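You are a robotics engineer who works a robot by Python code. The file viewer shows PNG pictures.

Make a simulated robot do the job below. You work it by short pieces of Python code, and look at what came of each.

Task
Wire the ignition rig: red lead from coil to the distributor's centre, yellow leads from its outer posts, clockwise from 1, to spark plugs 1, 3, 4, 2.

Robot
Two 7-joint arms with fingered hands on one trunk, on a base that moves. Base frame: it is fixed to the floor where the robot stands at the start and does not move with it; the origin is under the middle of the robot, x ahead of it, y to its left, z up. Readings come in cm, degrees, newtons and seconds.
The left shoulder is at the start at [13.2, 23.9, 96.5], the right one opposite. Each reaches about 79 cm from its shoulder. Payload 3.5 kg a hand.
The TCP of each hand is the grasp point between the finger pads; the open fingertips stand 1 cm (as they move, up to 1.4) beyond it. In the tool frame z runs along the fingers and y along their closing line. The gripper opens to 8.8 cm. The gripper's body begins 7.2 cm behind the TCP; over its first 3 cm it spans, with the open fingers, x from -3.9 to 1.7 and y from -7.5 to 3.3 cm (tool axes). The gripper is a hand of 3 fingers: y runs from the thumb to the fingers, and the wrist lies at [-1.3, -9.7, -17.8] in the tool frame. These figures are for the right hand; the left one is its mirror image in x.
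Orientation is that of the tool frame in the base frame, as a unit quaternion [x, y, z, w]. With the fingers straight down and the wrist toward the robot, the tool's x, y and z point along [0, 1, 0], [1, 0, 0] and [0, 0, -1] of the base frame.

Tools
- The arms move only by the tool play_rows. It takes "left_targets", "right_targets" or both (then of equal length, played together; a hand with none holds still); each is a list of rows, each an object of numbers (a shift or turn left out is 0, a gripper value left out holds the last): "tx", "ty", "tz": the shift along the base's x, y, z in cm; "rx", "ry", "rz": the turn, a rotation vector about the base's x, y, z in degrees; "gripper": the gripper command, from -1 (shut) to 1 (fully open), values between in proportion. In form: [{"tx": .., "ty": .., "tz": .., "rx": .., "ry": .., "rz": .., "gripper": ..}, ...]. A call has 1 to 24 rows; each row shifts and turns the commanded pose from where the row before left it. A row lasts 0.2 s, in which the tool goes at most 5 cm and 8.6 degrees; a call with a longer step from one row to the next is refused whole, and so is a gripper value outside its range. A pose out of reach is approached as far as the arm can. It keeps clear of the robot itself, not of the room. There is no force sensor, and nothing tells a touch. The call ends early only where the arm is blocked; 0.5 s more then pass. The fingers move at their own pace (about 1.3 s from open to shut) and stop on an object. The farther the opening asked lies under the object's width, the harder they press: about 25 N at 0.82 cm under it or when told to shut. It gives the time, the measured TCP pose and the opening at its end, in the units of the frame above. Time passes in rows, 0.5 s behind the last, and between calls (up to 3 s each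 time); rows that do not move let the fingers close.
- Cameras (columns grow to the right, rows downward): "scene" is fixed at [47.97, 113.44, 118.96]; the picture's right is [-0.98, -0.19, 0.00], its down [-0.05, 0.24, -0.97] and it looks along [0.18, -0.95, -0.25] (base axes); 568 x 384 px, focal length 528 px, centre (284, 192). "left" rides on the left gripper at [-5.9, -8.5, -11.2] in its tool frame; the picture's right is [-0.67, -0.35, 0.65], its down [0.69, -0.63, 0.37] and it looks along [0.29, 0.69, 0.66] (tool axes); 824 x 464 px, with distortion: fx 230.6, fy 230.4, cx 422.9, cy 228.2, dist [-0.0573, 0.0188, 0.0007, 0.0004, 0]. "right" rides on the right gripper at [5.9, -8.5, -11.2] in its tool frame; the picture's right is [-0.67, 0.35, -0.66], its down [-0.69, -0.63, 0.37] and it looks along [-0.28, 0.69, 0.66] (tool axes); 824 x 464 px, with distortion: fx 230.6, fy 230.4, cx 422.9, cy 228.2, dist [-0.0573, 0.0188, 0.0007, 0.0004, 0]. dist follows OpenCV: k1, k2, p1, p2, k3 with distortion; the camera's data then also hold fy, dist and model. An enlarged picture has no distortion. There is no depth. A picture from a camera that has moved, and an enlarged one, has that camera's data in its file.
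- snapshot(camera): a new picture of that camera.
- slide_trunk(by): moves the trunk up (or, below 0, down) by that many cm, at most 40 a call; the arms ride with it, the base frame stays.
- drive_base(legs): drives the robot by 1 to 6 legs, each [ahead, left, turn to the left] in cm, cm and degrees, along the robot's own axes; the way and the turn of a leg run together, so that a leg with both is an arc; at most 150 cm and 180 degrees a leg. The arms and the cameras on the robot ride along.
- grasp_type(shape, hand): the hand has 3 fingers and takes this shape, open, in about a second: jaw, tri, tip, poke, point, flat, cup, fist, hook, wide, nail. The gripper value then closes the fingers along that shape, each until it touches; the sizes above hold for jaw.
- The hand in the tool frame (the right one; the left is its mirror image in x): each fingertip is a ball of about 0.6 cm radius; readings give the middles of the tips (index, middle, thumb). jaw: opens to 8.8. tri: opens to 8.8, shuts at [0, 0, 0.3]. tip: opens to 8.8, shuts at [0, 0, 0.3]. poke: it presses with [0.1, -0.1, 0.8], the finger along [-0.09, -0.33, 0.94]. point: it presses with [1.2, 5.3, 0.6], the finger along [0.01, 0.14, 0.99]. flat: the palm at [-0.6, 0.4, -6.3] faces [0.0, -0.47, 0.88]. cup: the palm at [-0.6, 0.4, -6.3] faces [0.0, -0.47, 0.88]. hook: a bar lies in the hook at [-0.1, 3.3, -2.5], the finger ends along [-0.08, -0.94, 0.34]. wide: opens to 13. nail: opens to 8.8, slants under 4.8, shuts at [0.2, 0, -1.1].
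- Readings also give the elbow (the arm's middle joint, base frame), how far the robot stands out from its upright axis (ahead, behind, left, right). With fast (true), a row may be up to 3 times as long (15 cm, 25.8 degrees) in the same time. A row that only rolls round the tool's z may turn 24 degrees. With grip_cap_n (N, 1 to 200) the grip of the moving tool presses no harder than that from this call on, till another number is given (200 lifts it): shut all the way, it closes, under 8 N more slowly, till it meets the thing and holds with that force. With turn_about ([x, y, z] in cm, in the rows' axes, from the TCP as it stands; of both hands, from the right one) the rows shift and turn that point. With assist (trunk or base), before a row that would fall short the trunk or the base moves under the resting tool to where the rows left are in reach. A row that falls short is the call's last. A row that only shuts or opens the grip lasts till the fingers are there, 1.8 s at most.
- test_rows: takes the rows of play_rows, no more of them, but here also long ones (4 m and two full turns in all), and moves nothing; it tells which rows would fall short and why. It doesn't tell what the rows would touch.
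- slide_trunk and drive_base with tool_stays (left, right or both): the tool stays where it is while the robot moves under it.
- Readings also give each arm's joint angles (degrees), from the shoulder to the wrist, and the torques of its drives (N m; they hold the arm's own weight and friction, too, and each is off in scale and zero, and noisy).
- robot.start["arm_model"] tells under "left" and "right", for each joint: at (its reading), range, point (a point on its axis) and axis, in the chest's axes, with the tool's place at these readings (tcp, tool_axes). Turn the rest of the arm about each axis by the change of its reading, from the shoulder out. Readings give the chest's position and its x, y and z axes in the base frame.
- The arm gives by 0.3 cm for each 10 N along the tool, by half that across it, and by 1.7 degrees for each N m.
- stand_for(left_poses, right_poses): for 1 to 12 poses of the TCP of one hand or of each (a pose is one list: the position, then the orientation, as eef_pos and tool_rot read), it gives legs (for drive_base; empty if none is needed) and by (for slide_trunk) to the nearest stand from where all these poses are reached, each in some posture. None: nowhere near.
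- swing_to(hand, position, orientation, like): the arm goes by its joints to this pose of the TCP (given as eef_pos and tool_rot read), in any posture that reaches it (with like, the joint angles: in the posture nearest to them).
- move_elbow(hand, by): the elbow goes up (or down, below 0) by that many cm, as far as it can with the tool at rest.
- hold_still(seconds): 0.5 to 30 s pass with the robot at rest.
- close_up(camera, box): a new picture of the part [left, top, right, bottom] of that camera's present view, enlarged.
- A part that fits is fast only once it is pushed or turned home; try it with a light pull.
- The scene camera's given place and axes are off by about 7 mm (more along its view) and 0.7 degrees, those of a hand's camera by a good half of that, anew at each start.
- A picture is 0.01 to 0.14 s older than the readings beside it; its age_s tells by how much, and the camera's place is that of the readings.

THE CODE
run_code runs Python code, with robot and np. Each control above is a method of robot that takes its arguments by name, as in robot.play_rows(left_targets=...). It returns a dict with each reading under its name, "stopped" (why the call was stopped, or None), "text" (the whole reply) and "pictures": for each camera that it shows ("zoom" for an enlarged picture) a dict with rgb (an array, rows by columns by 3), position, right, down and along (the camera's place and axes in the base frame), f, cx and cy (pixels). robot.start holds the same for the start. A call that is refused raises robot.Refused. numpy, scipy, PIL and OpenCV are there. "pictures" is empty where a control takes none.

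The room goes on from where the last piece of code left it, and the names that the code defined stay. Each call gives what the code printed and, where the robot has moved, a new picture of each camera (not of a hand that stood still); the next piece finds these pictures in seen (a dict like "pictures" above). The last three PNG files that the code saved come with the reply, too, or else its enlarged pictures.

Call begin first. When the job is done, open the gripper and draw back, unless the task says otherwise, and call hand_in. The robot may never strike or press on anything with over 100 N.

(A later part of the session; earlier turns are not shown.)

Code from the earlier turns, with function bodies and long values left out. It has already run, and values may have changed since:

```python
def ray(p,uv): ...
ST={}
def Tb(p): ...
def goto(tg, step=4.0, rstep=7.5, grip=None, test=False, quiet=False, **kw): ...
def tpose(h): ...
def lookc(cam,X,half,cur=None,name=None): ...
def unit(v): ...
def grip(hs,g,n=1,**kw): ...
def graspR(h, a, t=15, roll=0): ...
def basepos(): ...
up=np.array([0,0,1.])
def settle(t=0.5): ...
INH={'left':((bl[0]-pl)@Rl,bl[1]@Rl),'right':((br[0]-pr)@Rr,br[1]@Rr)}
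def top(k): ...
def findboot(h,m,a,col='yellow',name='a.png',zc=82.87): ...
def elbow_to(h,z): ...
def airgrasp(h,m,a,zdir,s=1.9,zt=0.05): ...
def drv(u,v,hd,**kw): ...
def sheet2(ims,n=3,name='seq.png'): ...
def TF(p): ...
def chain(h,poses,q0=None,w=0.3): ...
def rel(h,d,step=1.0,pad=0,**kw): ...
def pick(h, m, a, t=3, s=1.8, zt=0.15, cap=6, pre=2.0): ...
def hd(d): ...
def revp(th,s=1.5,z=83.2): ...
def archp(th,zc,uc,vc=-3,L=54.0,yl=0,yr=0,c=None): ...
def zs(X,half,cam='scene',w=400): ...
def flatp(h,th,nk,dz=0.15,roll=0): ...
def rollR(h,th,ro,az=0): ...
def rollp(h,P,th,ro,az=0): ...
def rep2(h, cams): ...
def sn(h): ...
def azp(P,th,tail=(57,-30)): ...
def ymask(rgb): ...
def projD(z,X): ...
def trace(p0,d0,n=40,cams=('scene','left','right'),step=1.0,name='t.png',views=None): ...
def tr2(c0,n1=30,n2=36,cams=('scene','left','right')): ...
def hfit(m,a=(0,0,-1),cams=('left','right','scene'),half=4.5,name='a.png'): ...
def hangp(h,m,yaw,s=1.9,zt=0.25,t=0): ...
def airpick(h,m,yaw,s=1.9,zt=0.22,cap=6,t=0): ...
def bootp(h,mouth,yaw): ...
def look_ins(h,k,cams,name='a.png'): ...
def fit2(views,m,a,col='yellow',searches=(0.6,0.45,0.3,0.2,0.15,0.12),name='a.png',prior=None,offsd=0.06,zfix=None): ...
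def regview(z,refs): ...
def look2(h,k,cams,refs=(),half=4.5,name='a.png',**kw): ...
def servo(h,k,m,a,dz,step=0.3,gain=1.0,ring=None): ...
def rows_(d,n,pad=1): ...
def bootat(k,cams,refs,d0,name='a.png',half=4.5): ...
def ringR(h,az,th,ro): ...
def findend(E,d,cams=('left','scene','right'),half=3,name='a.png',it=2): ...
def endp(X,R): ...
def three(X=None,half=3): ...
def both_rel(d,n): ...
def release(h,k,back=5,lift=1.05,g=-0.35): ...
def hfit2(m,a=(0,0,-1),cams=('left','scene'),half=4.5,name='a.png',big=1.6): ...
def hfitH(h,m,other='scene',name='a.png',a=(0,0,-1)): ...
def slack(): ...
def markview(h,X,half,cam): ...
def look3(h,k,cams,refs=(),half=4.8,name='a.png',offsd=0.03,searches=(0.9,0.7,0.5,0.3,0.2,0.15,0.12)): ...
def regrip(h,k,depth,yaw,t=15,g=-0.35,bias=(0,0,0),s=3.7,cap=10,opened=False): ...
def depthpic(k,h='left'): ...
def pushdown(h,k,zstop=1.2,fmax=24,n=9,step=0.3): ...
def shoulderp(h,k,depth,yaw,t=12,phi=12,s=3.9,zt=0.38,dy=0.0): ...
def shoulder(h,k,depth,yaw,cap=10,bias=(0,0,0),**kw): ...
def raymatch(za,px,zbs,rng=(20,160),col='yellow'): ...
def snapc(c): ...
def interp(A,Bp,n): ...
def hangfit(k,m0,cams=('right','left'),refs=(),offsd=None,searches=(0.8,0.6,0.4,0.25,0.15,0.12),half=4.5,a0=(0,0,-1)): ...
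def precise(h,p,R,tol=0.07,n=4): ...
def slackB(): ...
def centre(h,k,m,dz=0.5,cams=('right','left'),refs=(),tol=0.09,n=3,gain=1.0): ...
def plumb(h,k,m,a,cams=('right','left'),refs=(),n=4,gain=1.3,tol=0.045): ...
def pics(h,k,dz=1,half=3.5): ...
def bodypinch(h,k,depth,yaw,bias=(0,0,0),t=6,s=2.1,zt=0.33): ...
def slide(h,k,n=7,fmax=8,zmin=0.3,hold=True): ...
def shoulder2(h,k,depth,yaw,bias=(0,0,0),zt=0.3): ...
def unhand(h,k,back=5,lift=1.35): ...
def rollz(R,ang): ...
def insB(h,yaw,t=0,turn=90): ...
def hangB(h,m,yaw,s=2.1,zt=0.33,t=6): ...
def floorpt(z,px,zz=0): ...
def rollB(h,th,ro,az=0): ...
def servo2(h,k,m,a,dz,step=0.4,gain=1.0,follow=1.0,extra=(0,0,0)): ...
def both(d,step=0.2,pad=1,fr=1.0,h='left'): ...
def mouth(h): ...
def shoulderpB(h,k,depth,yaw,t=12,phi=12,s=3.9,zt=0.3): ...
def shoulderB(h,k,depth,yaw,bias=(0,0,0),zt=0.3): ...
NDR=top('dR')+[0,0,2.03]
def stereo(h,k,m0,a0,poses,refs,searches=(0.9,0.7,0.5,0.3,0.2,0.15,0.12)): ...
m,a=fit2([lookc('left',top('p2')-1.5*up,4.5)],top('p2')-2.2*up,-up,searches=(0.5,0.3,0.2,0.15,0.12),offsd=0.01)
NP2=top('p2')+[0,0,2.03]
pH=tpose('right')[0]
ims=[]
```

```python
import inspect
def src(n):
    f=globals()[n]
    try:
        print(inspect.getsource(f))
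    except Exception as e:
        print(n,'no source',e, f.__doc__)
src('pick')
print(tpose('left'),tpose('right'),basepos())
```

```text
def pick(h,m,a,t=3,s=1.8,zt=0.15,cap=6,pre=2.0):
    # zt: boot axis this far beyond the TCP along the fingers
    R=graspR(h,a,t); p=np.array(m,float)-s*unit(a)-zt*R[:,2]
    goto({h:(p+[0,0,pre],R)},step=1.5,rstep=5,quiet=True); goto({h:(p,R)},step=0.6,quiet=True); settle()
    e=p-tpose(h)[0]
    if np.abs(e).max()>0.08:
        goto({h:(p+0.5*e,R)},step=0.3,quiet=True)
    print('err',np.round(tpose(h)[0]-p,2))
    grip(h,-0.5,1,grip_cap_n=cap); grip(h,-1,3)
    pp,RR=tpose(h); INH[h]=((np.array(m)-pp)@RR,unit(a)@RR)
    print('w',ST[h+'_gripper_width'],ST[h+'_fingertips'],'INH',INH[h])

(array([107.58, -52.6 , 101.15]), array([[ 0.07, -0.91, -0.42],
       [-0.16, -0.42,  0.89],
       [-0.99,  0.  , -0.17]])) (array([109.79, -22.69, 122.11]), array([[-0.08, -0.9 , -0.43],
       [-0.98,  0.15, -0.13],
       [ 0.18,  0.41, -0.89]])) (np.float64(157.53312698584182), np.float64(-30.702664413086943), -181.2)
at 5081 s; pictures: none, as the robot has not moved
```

```python
print(ST['left_joint angles'],ST['right_joint angles'],ST['left_gripper_width'],ST['right_gripper_width'])
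chain('left',[((104,-44,102),insB('left',15,5,45)),((99.5,-46,92),graspR('left',[0,-1,0],0))])
goto({'left':(np.array([104,-44,102.]),insB('left',15,5,45))},step=2.5,rstep=6)
goto({'left':(np.array([99.5,-46,92.]),graspR('left',[0,-1,0],0))},step=2.5,rstep=6)
```

```text
[7.8, 59.6, -12.7, 122.6, 29.7, -20.8, 122.9] [104.5, 57.2, -58.7, 125.4, 94.1, -119.1, 136.7] 2.7 4.09
[104 -44 102] [41, 47, -21, 118, 68, -87, 106] 0.0 m 26
[100. -46.  92.] [65, 50, -57, 97, 68, -87, 88] 0.0 m 47
left at [104.03 -43.9  101.93] err [ 0.03  0.1  -0.07] rot err 0.23 q [ 55.  65. -43. 120.  65. -68. 117.] elb [132. -77. 111.] w 2.7
left at [ 99.53 -46.2   92.06] err [ 0.03 -0.2   0.06] rot err 0.31 q [ 68.  51. -61.  98.  69. -85.  89.] elb [126. -70. 111.] w 2.7
at 5085 s; pictures: scene, left
```

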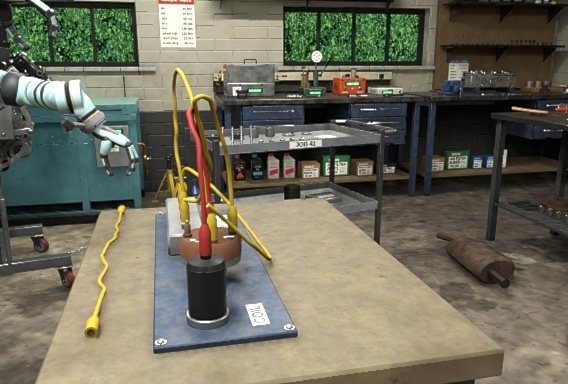

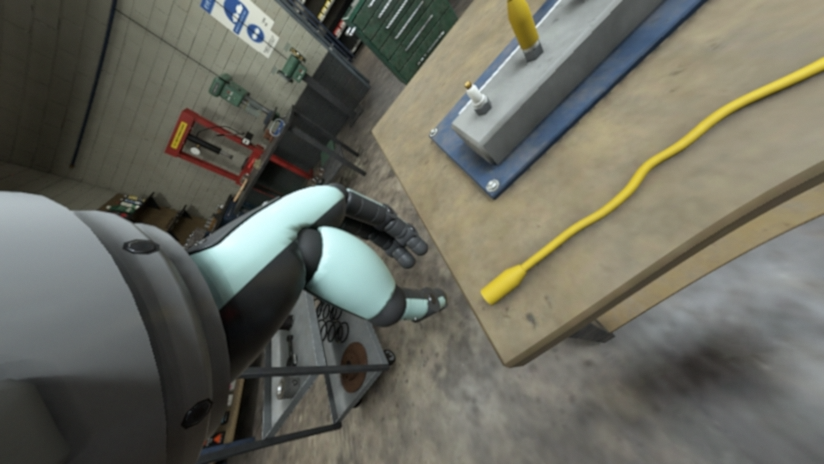

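```python
z=snapc('left'); print(floorpt(z,(486,298),82.87),floorpt(z,(524,268),82.87),floorpt(z,(560,238),82.4))
m0=floorpt(z,(486,298),82.87); a0=unit(m0-floorpt(z,(524,268),82.87))
mD,aD=findboot('left',m0,a0); print(mD,aD)
print(floorpt(z,(505,365),82.05),floorpt(z,(373,131),82.05),floorpt(z,(440,245),82.05))
```

```text
[100. -46.] [100. -42.] [100. -38.]
Traceback (most recent call last):
  File "code39", line 4, in findboot
    z=lookc(h,np.array(m)-2*unit(a),3.5); m=np.array([m[0],m[1],zc])
  File "code14", line 11, in lookc
    z=look(cam,X,half,cur,name); return corr(z,CC[cam])
  File "code10", line 36, in look
    Xw=W(X); uv=proj(cur,Xw); H,Wd=cur['rgb'].shape[:2]
  File "code6", line 3, in W
    def W(p): return RT@np.array(p,float)
                     ~~^~~~~~~~~~~~~~~~~~
ValueError: matmul: Input operand 1 has a mismatch in its core dimension 0, with gufunc signature (n?,k),(k,m?)->(n?,m?) (size 2 is different from 3)
at 5085 s; pictures: none, as the robot has not moved
```

```python
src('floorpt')
def planept(z,px,zz):
    o,v=ray(z,np.array(px,float)); return Tb(o+v*(zz-o[2])/v[2])
m0=planept(z,(486,298),82.87); a0=unit(m0-planept(z,(524,268),82.87)); print(m0,a0)
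mD,aD=findboot('left',m0,a0); print(mD,aD)
print(planept(z,(505,365),82.05),planept(z,(373,131),82.05),planept(z,(440,245),82.05))
```

```text
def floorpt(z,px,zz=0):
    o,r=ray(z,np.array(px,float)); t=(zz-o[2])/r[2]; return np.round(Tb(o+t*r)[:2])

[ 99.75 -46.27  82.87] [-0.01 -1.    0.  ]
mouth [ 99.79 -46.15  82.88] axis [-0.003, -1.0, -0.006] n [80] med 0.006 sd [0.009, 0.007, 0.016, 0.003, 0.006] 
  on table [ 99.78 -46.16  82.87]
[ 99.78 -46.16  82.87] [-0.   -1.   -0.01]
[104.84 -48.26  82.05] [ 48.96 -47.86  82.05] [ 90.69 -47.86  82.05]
at 5085 s; pictures: a.png
```

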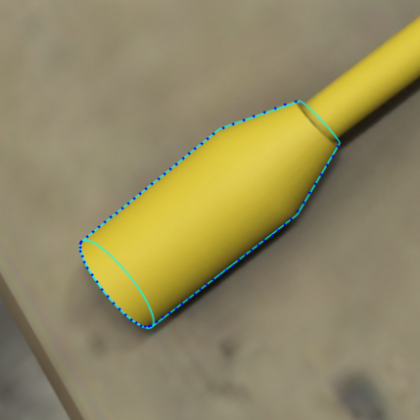

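```python
grip('left',-0.25,2); print(ST['left_gripper_width'],ST['left_fingertips'])
R=graspR('left',aD,0); p=mD-1.7*unit(aD)-0.2*R[:,2]
goto({'left':(p+[0,0,2.5],R)},step=1.5,rstep=5); settle()
mD,aD=findboot('left',mD,aD)
```

```text
3.21 [[-0.46, 2.13, 0.29], [0.91, 2.22, 0.34], [0.01, -2.37, 0.18]]
left at [ 99.58 -44.34  85.48] err [-0.21  0.11 -0.1 ] rot err 0.36 q [ 63.  45. -65.  93.  58. -79.  90.] elb [126. -68. 107.] w 3.24
mouth [ 99.81 -46.11  82.91] axis [-0.009, -1.0, -0.003] n [60] med 0.008 sd [0.018, 0.016, 0.022, 0.005, 0.006] 
  on table [ 99.79 -46.14  82.87]
at 5088 s; pictures: scene, left, a.png
```

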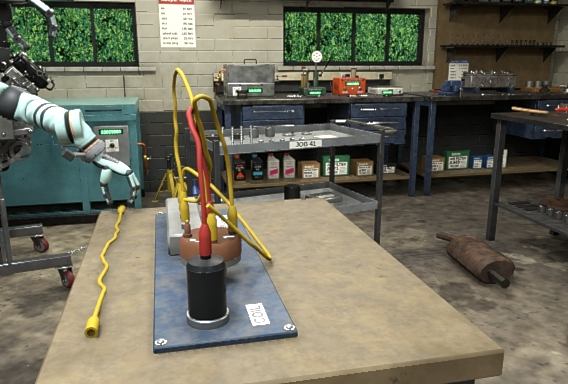

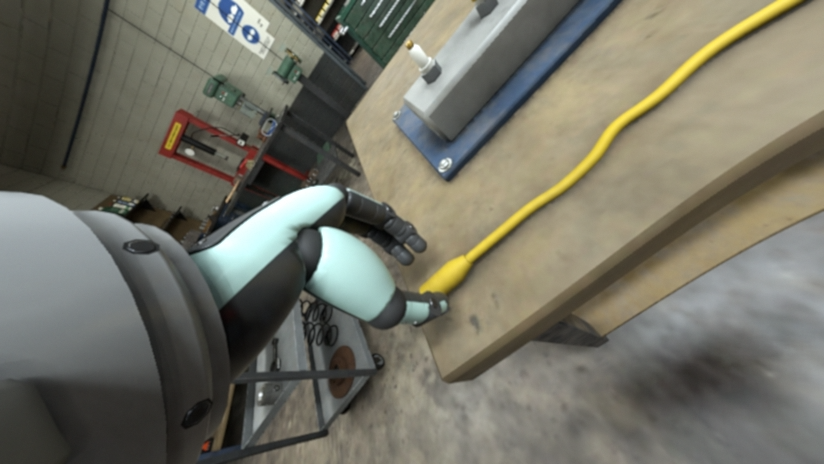

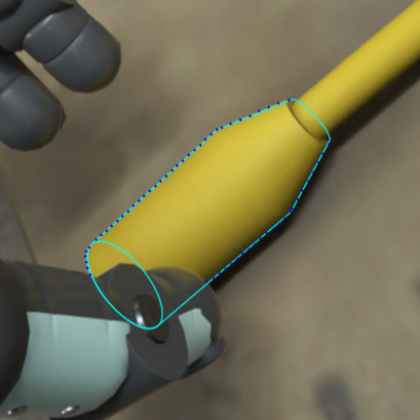

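```python
pick('left',mD,aD,t=0,s=1.7,zt=0.2,cap=8)
rel('left',[0,0,1.0],step=0.3,pad=1); print(ST['left_gripper_width'],ST['left_fingertips'])
ims=[]; p,R=tpose('left'); markview('left',p,3,'left'); zs(p,3,'scene'); sheet2(ims,2)
print(np.round(rollB('left',0,0,0),2)); print(np.round(R,2))
```

```text
err [-0.    0.05  0.01]
w 1.56 [[-0.47, 1.26, 0.3], [0.95, 1.26, 0.3], [0.0, -1.28, 0.23]] INH (array([ 1.75, -0.01,  0.21]), array([ 1., -0.,  0.]))
1.4 [[-0.58, 1.13, 0.23], [0.95, 1.26, 0.3], [0.0, -1.28, 0.23]]
[[-0. -1.  0.]
 [-1.  0.  0.]
 [ 0.  0. -1.]]
[[-0.01 -1.    0.01]
 [-1.    0.01  0.  ]
 [-0.   -0.01 -1.  ]]
at 5094 s; pictures: scene, left, seq.png
```

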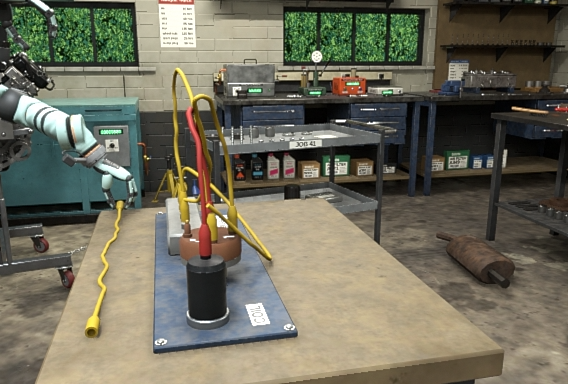

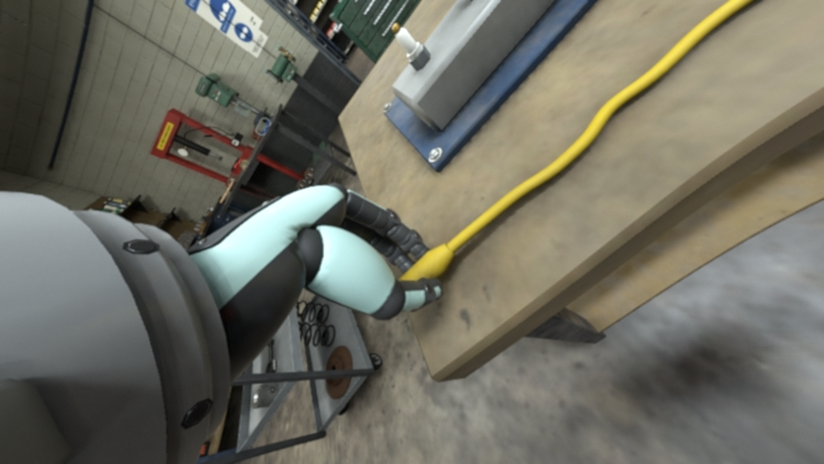

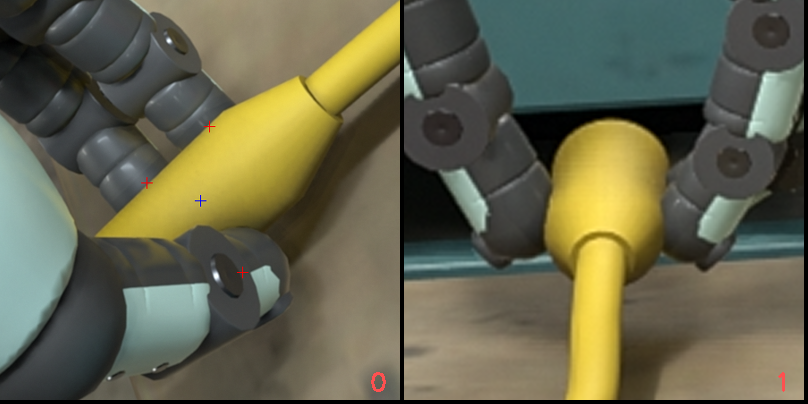

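```python
print(np.round(rollB('left',-20,0,0),2))
P=[(np.array([99.3,-43.9,88.]),rollB('left',-10,0,0)),(np.array([98.7,-42.5,93.]),rollB('left',-20,0,0)),(np.array([98,-40.,99.5]),rollB('left',-30,0,0))]
chain('left',P)
for pp,RR in P[:2]:
    goto({'left':(pp,RR)},step=0.7,rstep=2); print(ST['left_fingertips'])
ims=[]; p,R=tpose('left'); markview('left',p,3,'left'); zs(p,4,'scene'); sheet2(ims,2)
```

```text
[[-0.   -1.   -0.  ]
 [-0.94  0.   -0.34]
 [ 0.34  0.   -0.94]]
[ 99. -44.  88.] [67, 41, -64, 90, 62, -94, 91] 0.0 m 54
[ 99. -42.  93.] [84, 39, -79, 88, 75, -101, 97] 0.0 m 56
[ 98. -40. 100.] [100, 33, -89, 81, 89, -107, 98] 0.0 m 56
left at [ 99.25 -43.84  87.88] err [-0.05  0.06 -0.12] rot err 0.36 q [ 68.  42. -66.  92.  63. -93.  92.] elb [125. -66. 109.] w 1.4
[[-0.58, 1.13, 0.23], [0.95, 1.26, 0.3], [0.0, -1.28, 0.23]]
left at [ 98.84 -42.66  93.25] err [ 0.14 -0.16  0.25] rot err 0.14 q [  77.   38.  -68.   89.   72. -109.   96.] elb [123. -63. 112.] w 1.46
[[-0.48, 1.17, 0.32], [0.82, 1.18, 0.31], [0.0, -1.28, 0.23]]
at 5098 s; pictures: scene, left, seq.png
```

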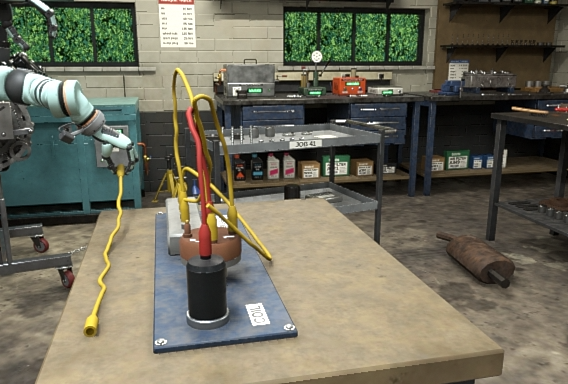

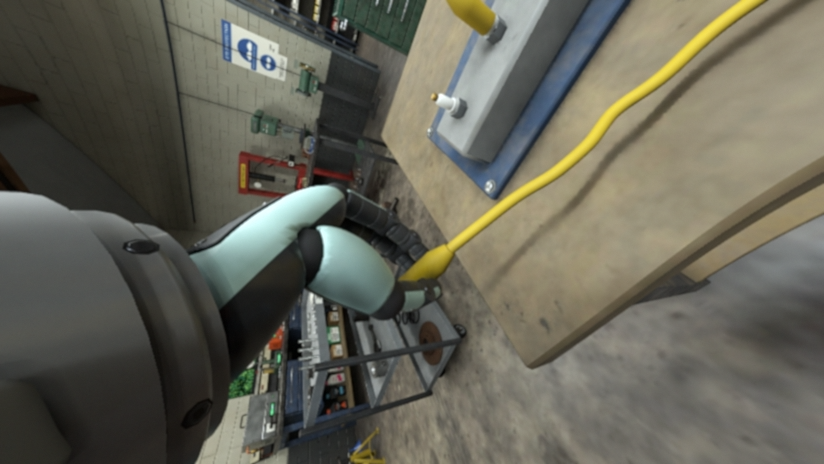

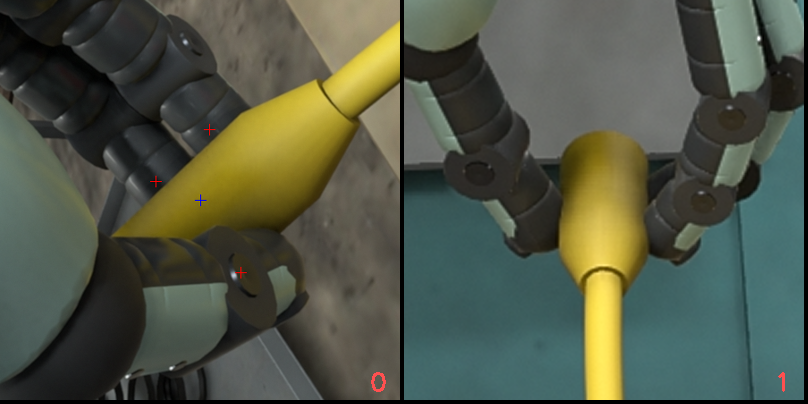

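```python
goto({'left':P[2]},step=0.7,rstep=2); print(ST['left_fingertips'])
print(np.round(rollB('right',24,22,0),2))
chain('right',[((106,-21,112),rollB('right',20,22,0)),((101,-21,102),rollB('right',24,22,0)),((98,-21,92),rollB('right',24,22,0))])
print(Tb(ST['right_elbow']))
```

```text
left at [ 97.93 -40.05  99.32] err [-0.07 -0.05 -0.18] rot err 0.09 q [  86.   30.  -69.   82.   81. -123.   97.] elb [121. -57. 116.] w 1.46
[[-0.47, 1.2, 0.25], [0.82, 1.18, 0.31], [-0.08, -1.37, 0.18]]
[[-0.   -0.93 -0.37]
 [-0.91  0.15 -0.38]
 [ 0.41  0.34 -0.85]]
[106 -21 112] [71, 53, -43, 126, 68, -102, 118] 0.0 m 18
[101 -21 102] [44, 27, -23, 114, 42, -91, 86] 0.0 m 30
[ 98 -21  92] [36, 21, -24, 100, 27, -69, 73] 0.0 m 44
[127.04   7.47 128.66]
at 5100 s; pictures: scene, left
```

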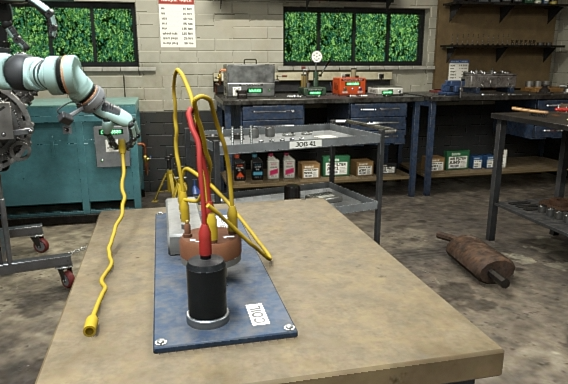

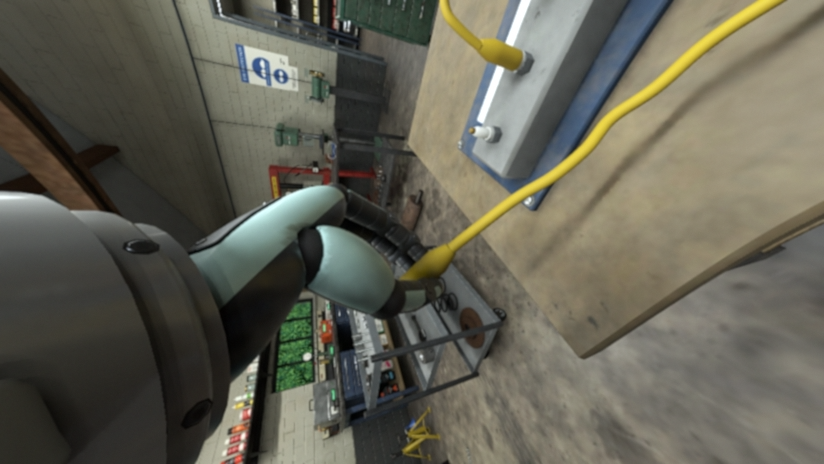

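```python
goto({'right':(np.array([106,-21,112.]),rollB('right',20,22,0))},step=2,rstep=5)
elbow_to('right',116)
goto({'right':(np.array([102,-21,100.]),rollB('right',24,22,0))},step=2,rstep=5); settle()
p,R=tpose('left'); m,a=p+R@INH['left'][0],R@INH['left'][1]; nk=m-4.23*a; print(nk,a)
tr=trace(nk,-a,n=32); print(type(tr))
```

```text
right at [106.18 -21.18 112.12] err [ 0.18 -0.18  0.12] rot err 0.34 q [ 81.  60. -55. 127.  68. -94. 124.] elb [128.  12. 119.] w 4.09
elbow None [127.73  11.48 116.69] [76.2, 57.2, -48.7, 126.6, 68.6, -98.2, 121.3]
right at [101.83 -21.    99.95] err [-0.17  0.   -0.05] rot err 0.42 q [ 60.  51. -54. 117.  41. -78. 116.] elb [129.  11. 108.] w 4.09
[ 97.93 -37.99  97.9 ] [ 0.   -0.87  0.5 ]
<class 'numpy.ndarray'>
at 5106 s; pictures: scene, right, t.png
```

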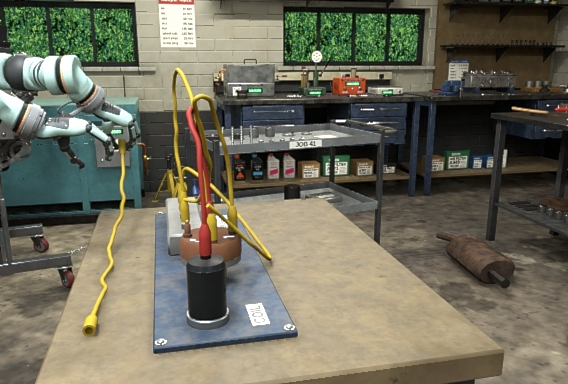

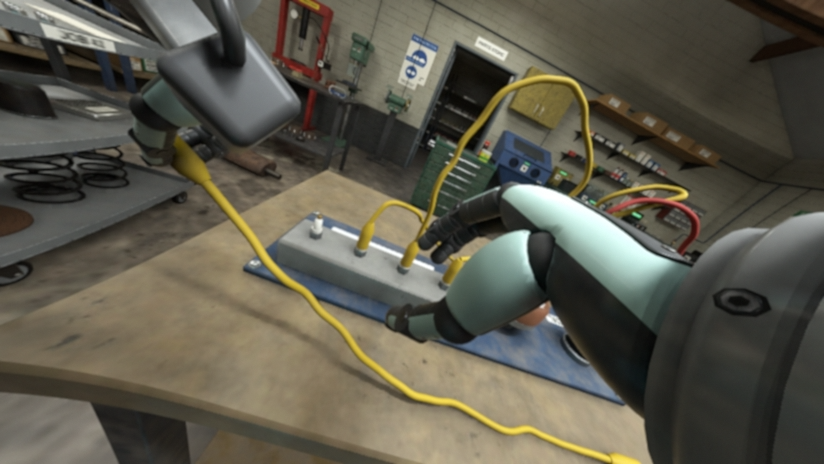

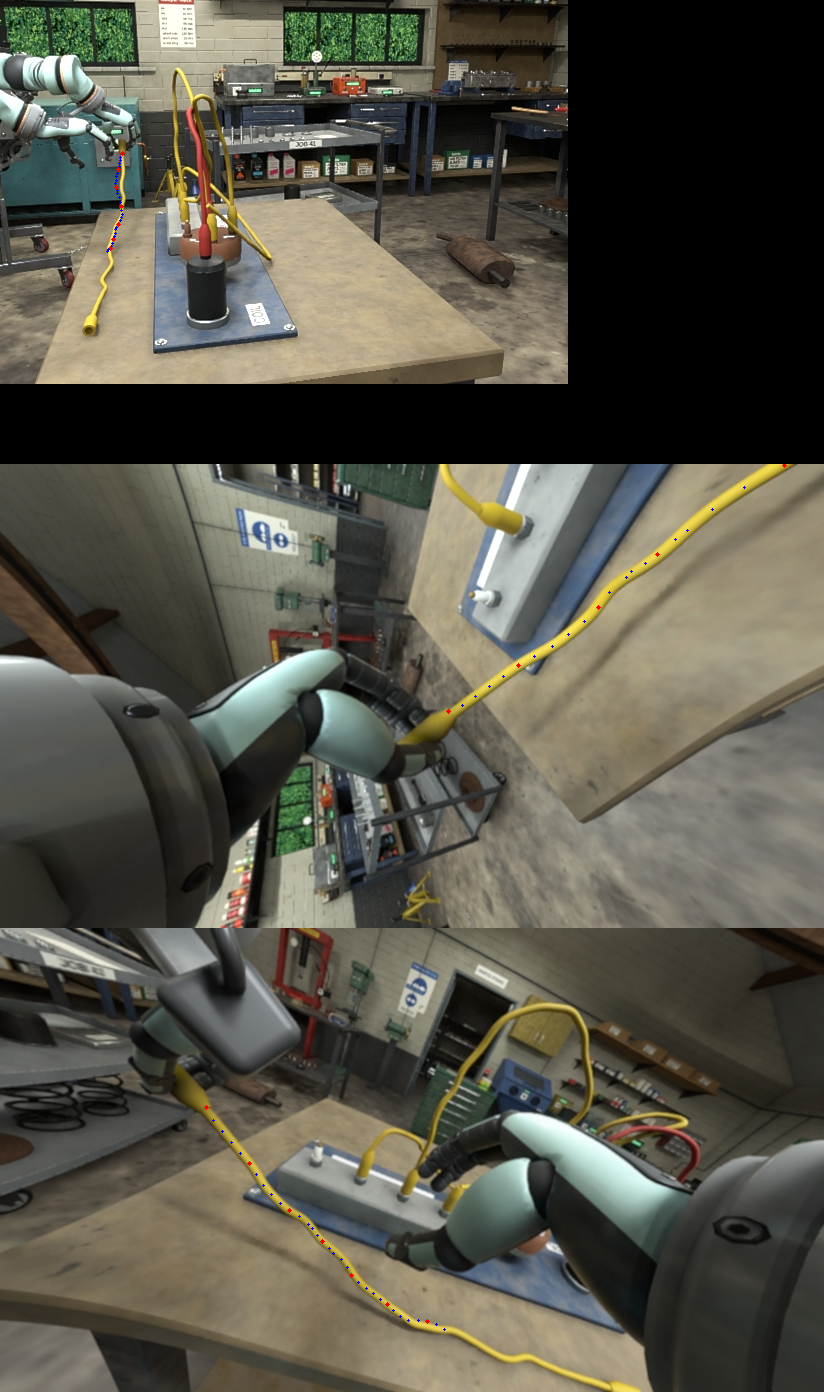

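```python
for i in range(len(tr)): print(i,np.round(tr[i],2))
```

```text
0 [ 97.93 -37.99  97.9 ]
1 [ 98.21 -37.27  97.26]
2 [ 98.32 -36.48  96.66]
3 [ 98.43 -35.64  96.13]
4 [ 98.54 -34.82  95.57]
5 [ 98.65 -34.    95.01]
6 [ 98.8  -33.25  94.37]
7 [ 99.03 -32.47  93.78]
8 [ 99.1  -31.66  93.19]
9 [ 99.13 -30.83  92.65]
10 [ 98.98 -30.04  92.05]
11 [ 98.73 -29.23  91.52]
12 [ 98.72 -28.38  90.99]
13 [ 98.29 -28.02  90.17]
14 [ 98.22 -27.49  89.32]
15 [ 98.02 -26.92  88.52]
16 [ 98.02 -26.08  87.97]
17 [ 97.83 -25.54  87.15]
18 [ 97.97 -24.61  86.83]
19 [ 98.17 -23.74  86.37]
20 [ 98.51 -23.03  85.76]
21 [ 98.86 -22.11  85.56]
22 [ 99.04 -21.15  85.35]
23 [ 99.01 -20.24  84.93]
24 [ 99.18 -19.34  84.55]
25 [ 99.28 -18.38  84.26]
26 [ 99.45 -17.5   83.82]
27 [ 99.6  -16.56  83.53]
28 [ 99.71 -15.57  83.42]
29 [ 99.63 -14.61  83.7 ]
30 [ 99.53 -13.67  84.03]
31 [ 99.67 -12.7   84.23]
32 [ 99.92 -11.73  84.23]
at 5106 s; pictures: none, as the robot has not moved
```

```python
v1=snapc('right')
goto({'right':(np.array([98,-21.5,95.5]),rollB('right',24,10,0))},step=1.5,rstep=4); settle()
v2=snapc('right'); vs_=snapc('scene'); vl=snapc('left')
tr=trace(nk,-a,n=30,views=[v1,v2,vs_])
for i in range(0,len(tr)): print(i,np.round(tr[i],2))
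```

```text
right at [ 98.22 -21.56  95.51] err [ 0.22 -0.06  0.01] rot err 0.16 q [ 65.  48. -58. 100.  54. -64.  99.] elb [128.   9. 109.] w 4.09
0 [ 97.93 -37.99  97.9 ]
1 [ 97.68 -37.52  97.05]
2 [ 97.52 -36.79  96.39]
3 [ 97.62 -36.22  95.58]
4 [ 97.58 -35.57  94.81]
5 [ 97.49 -34.91  94.07]
6 [ 97.48 -34.24  93.32]
7 [ 97.55 -33.61  92.55]
8 [ 97.55 -32.96  91.79]
9 [ 97.5  -32.2   91.14]
10 [ 97.44 -31.47  90.46]
11 [ 97.3  -30.7   89.83]
12 [ 97.21 -29.91  89.24]
13 [ 97.28 -28.92  89.08]
14 [ 97.49 -28.01  88.72]
15 [ 97.81 -27.11  88.44]
16 [ 97.87 -26.27  87.89]
17 [ 97.85 -25.35  87.49]
18 [ 97.96 -24.5   86.98]
19 [ 98.19 -23.67  86.48]
20 [ 98.53 -22.85  86.01]
21 [ 98.87 -21.95  85.76]
22 [ 99.04 -21.06  85.33]
23 [ 99.02 -20.16  84.89]
24 [ 99.16 -19.25  84.51]
25 [ 99.3  -18.31  84.2 ]
26 [ 99.44 -17.37  83.88]
27 [ 99.57 -16.44  83.53]
28 [ 99.66 -15.48  83.28]
29 [ 99.49 -14.61  82.81]
30 [ 99.71 -13.64  82.91]
at 5107 s; pictures: scene, right, t.png
```

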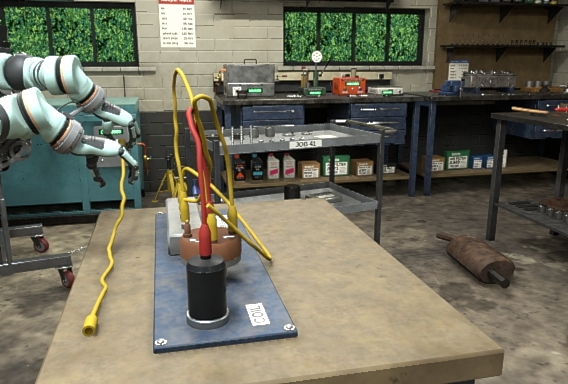

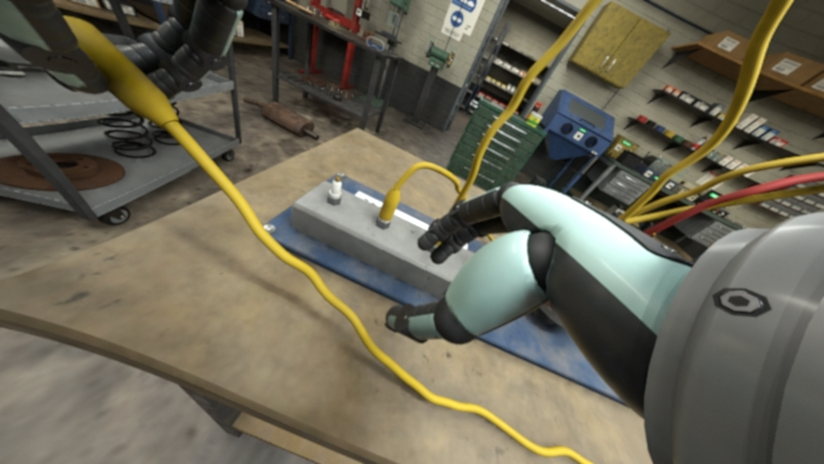

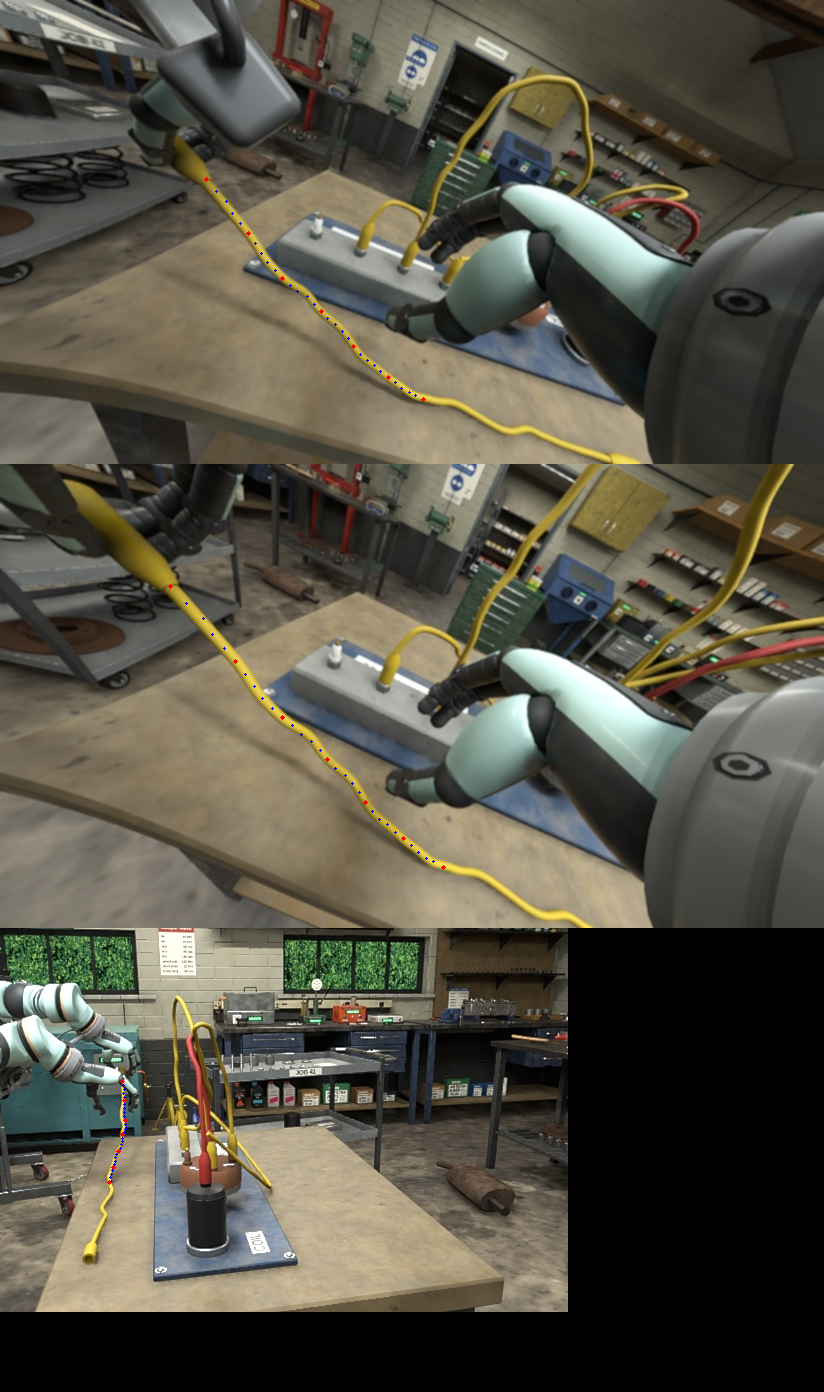

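```python
i=17; c0=tr[i-1:i+2].mean(0); d0=unit(tr[i+2]-tr[i-2]); print(c0,d0)
pg,Rg=airgrasp('right',c0,d0,rollB('right',24,22,0)[:,2],s=0,zt=0.15); print(pg,np.round(Rg,2))
chain('right',[(pg-3*Rg[:,2],Rg),(pg,Rg)])
goto({'right':(pg-3*Rg[:,2],Rg)},step=1.2,rstep=4); grip('right',-0.35,2); settle()
v3=snapc('right'); tr=trace(nk,-a,n=26,views=[v1,v2,v3,snapc('scene')])
for i in range(13,22): print(i,np.round(tr[i],2))
```

```text
[ 97.89 -25.38  87.45] [ 0.1   0.87 -0.49]
[ 97.95 -25.31  87.58] [[-0.1  -0.92 -0.38]
 [-0.87  0.27 -0.42]
 [ 0.49  0.29 -0.82]]
[ 99. -24.  90.] [33, 14, -25, 99, 18, -70, 82] 0.0 m 37
[ 98. -25.  88.] [34, 12, -26, 93, 14, -64, 81] 0.0 m 35
right at [ 99.04 -24.07  90.11] err [-0.05 -0.03  0.07] rot err 0.39 q [ 53.  38. -57. 100.  25. -69. 120.] elb [130.   7. 102.] w 4.09
13 [ 97.64 -28.82  89.46]
14 [ 97.96 -27.87  89.4 ]
15 [ 98.21 -27.05  88.9 ]
16 [ 98.39 -26.12  88.55]
17 [ 98.06 -25.48  87.86]
18 [ 97.85 -24.81  87.15]
19 [ 97.98 -23.97  86.63]
20 [ 98.37 -23.11  86.29]
21 [ 98.71 -22.31  85.8 ]
at 5110 s; pictures: scene, right, t.png
```

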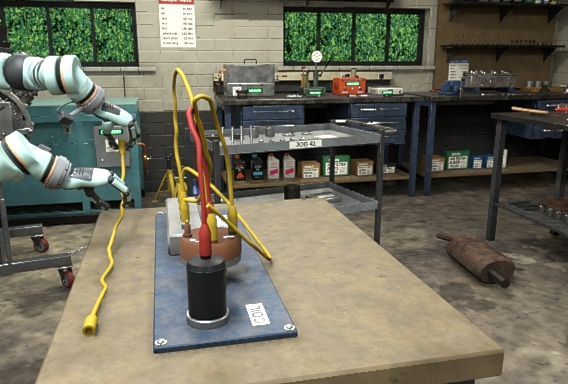

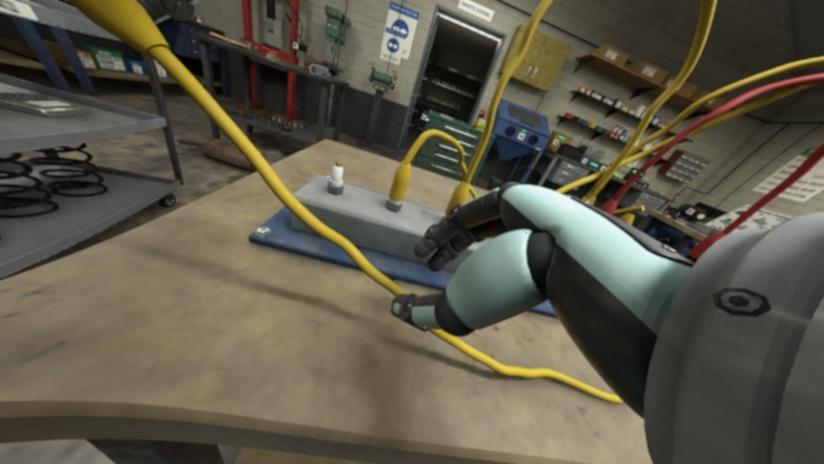

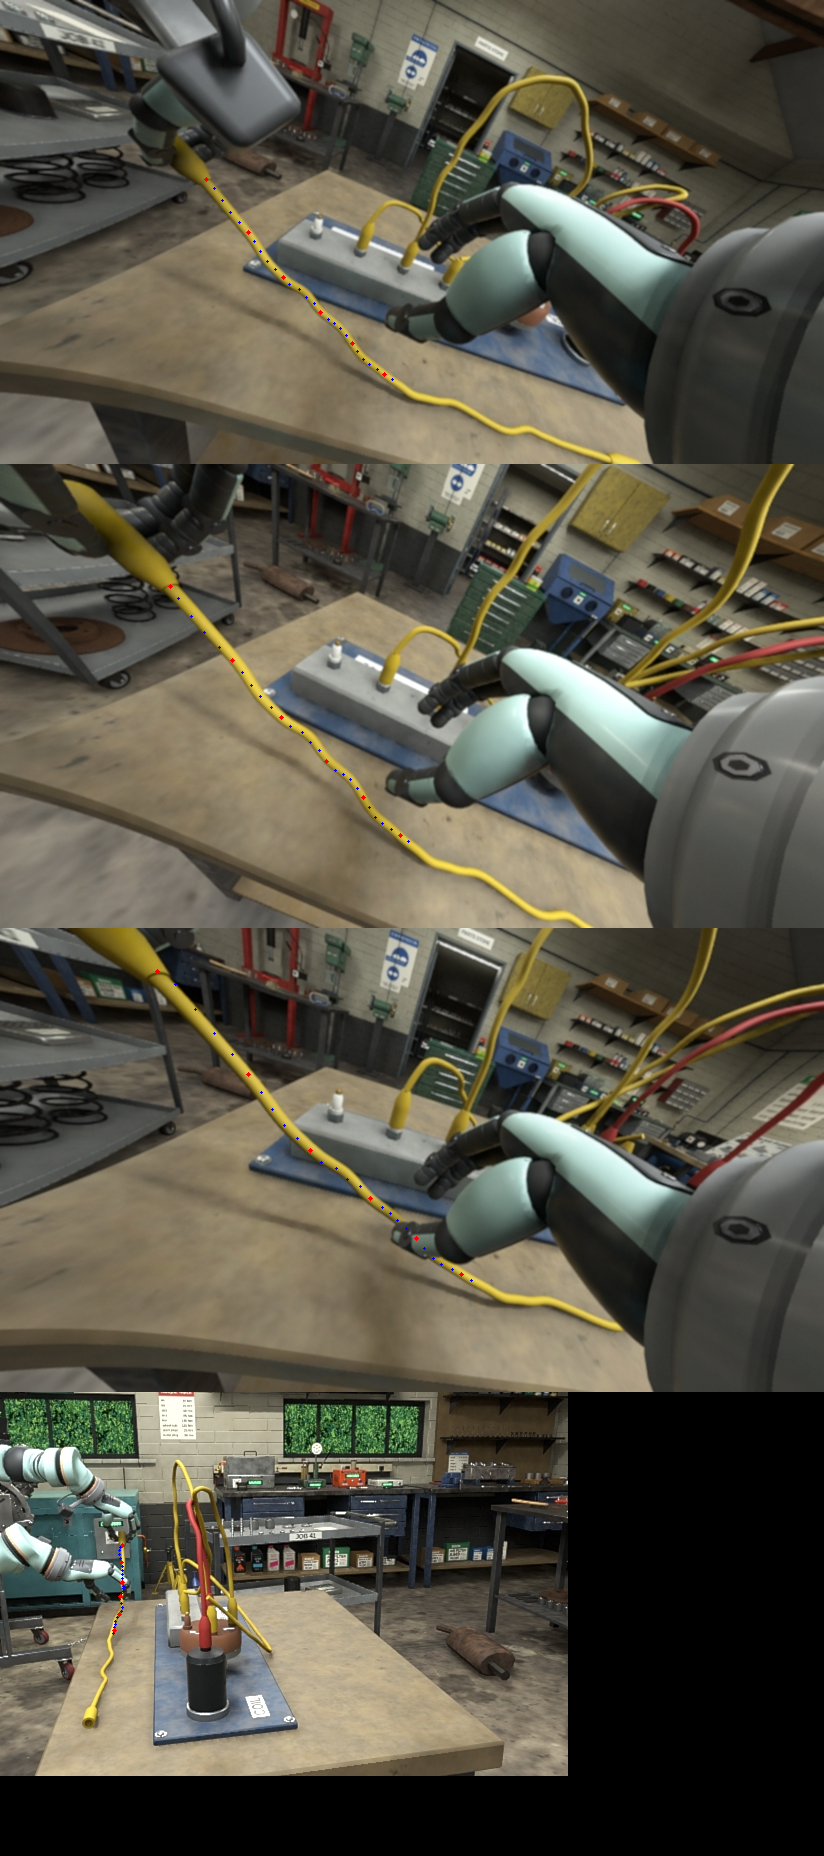

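```python
pg2=pg+[0.05,0,0.12]
goto({'right':(pg2,Rg)},step=0.6,rstep=3); settle()
ims=[]; p,R=tpose('right'); X=p+0.15*R[:,2]
markview('right',X,2.5,'right'); markview('right',X,2.5,'scene'); markview('right',X,2.5,'left'); sheet2(ims,3)
```

```text
right at [ 97.86 -25.29  87.69] err [-0.14  0.02 -0.01] rot err 0.30 q [ 53.  34. -58.  94.  20. -65. 120.] elb [130.   5. 101.] w 2.7
at 5112 s; pictures: scene, right, seq.png
```

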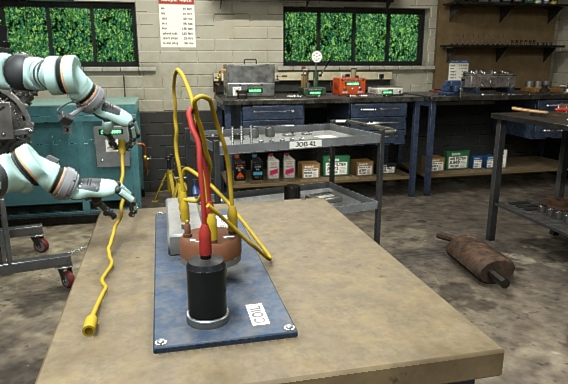

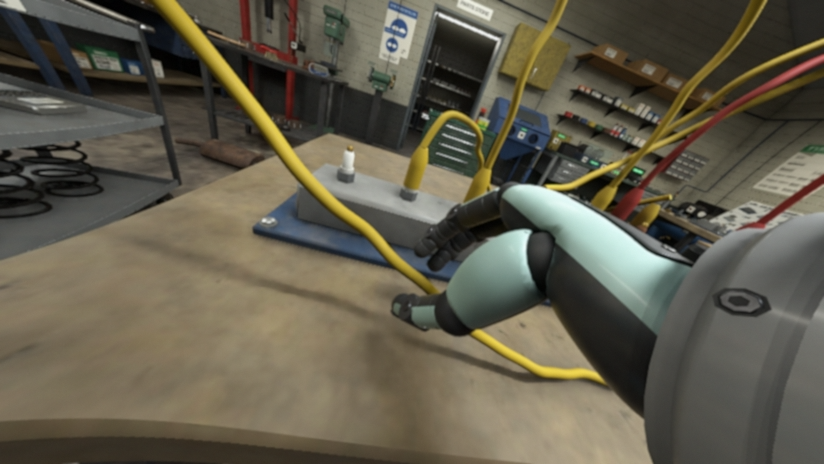

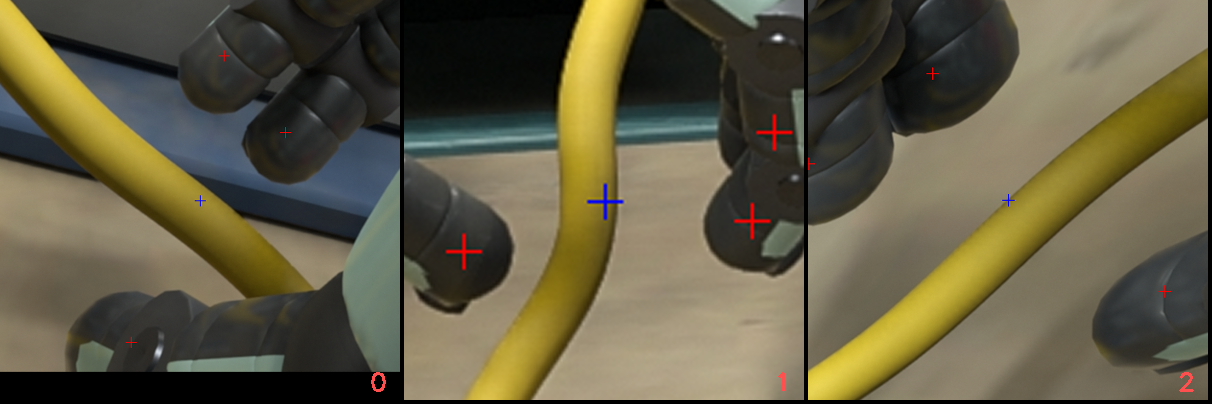

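```python
p,R=tpose('right'); rel('right',-0.2*R[:,1]-0.04*R[:,2],step=0.2,pad=1)
grip('right',-0.65,1,grip_cap_n=6); grip('right',-1,4); print(ST['right_gripper_width'],ST['right_fingertips'])
ims=[]; p,R=tpose('right'); X=p+0.15*R[:,2]
markview('right',X,2.5,'right'); markview('right',X,2.5,'scene'); markview('right',X,2.5,'left'); sheet2(ims,3)
```

```text
0.01 [[0.54, 0.47, 0.37], [-0.91, 0.61, 0.5], [0.12, -1.08, 0.45]]
at 5116 s; pictures: scene, right, seq.png
```

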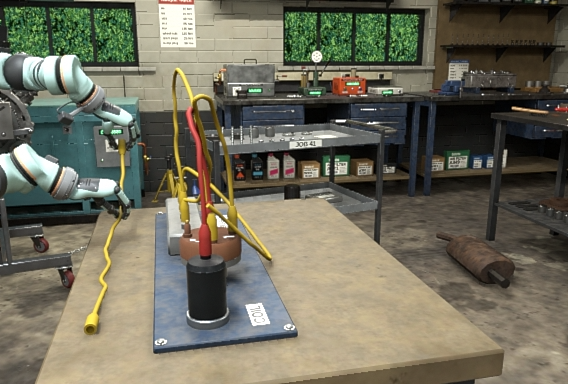

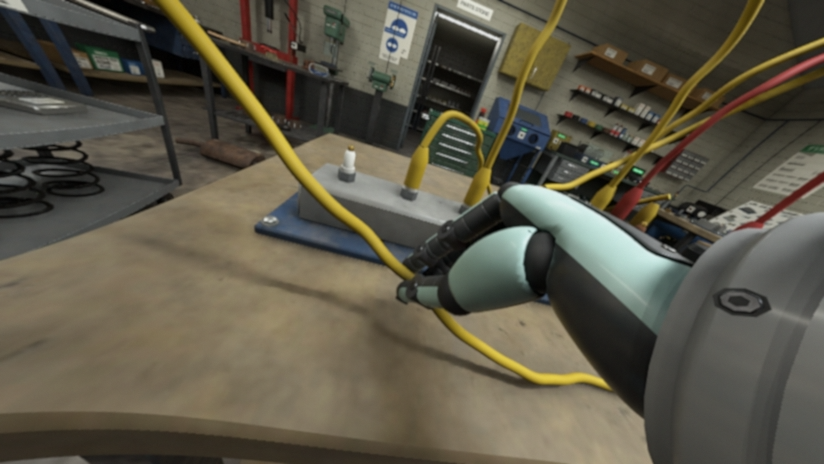

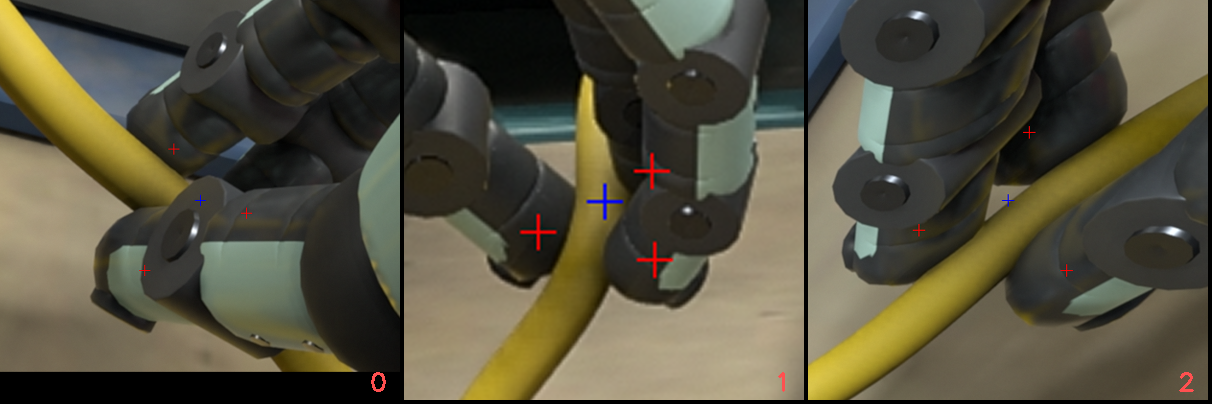

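```python
pr,Rr=tpose('right')
S=[{'right':(np.array([97.7,-25.3,91.]),rollB('right',26,22,-3)),'left':(np.array([97.6,-41.8,98.8]),rollB('left',-18,0,0))},
   {'right':(np.array([97.3,-25.0,95.]),rollB('right',21,22,-2)),'left':(np.array([97.3,-43.0,97.0]),rollB('left',0,0,0))},
   {'right':(np.array([97.0,-24.5,100.]),rollB('right',15,22,0)),'left':(np.array([97.0,-42.0,95.0]),rollB('left',25,0,0))}]
chain('right',[s['right'] for s in S]); chain('left',[s['left'] for s in S])
for s in S[:2]:
    goto(s,step=0.6,rstep=2.5); print(ST['left_fingertips'],ST['right_fingertips'])
ims=[]; p,R=tpose('right'); X=p+0.15*R[:,2]
markview('right',X,2.5,'right'); markview('right',X,2.5,'scene'); markview('right',X,2.5,'left'); sheet2(ims,3)
```

```text
[ 98. -25.  91.] [38, 14, -27, 96, 17, -69, 80] 0.0 m 37
[ 97. -25.  95.] [43, 15, -26, 98, 23, -79, 79] 0.0 m 38
[ 97. -24. 100.] [50, 18, -27, 100, 33, -90, 79] 0.0 m 41
[ 98. -42.  99.] [92, 41, -80, 87, 83, -99, 95] 0.0 m 57
[ 97. -43.  97.] [78, 48, -65, 91, 76, -86, 89] 0.0 m 53
[ 97. -42.  95.] [61, 48, -48, 91, 73, -66, 79] 0.0 m 53
right at [ 98.06 -25.36  90.98] err [ 0.36 -0.06 -0.02] rot err 0.21 q [ 56.  36. -58.  98.  24. -69. 116.] elb [129.   5. 102.] w 0.01
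left at [ 97.47 -41.85  98.89] err [-0.13 -0.05  0.09] rot err 0.39 q [  82.   38.  -64.   87.   78. -112.   94.] elb [122. -62. 114.] w 1.16
[[-0.58, 1.22, 0.36], [0.93, 1.1, 0.31], [-0.12, -1.33, 0.24]] [[0.54, 0.47, 0.37], [-0.9, 0.51, 0.47], [0.12, -1.08, 0.45]]
right at [ 97.15 -25.    95.04] err [-0.15 -0.    0.04] rot err 0.29 q [ 62.  38. -58.  99.  32. -75. 112.] elb [127.   5. 105.] w 0.01
left at [ 97.36 -43.01  96.79] err [ 0.06 -0.01 -0.21] rot err 0.24 q [ 73.  45. -57.  92.  74. -92.  88.] elb [124. -67. 112.] w 1.15
[[-0.49, 1.22, 0.29], [1.03, 1.24, 0.36], [0.05, -1.26, 0.19]] [[0.54, 0.47, 0.37], [-0.9, 0.51, 0.47], [0.12, -1.08, 0.45]]
at 5121 s; pictures: scene, right, left, seq.png
```

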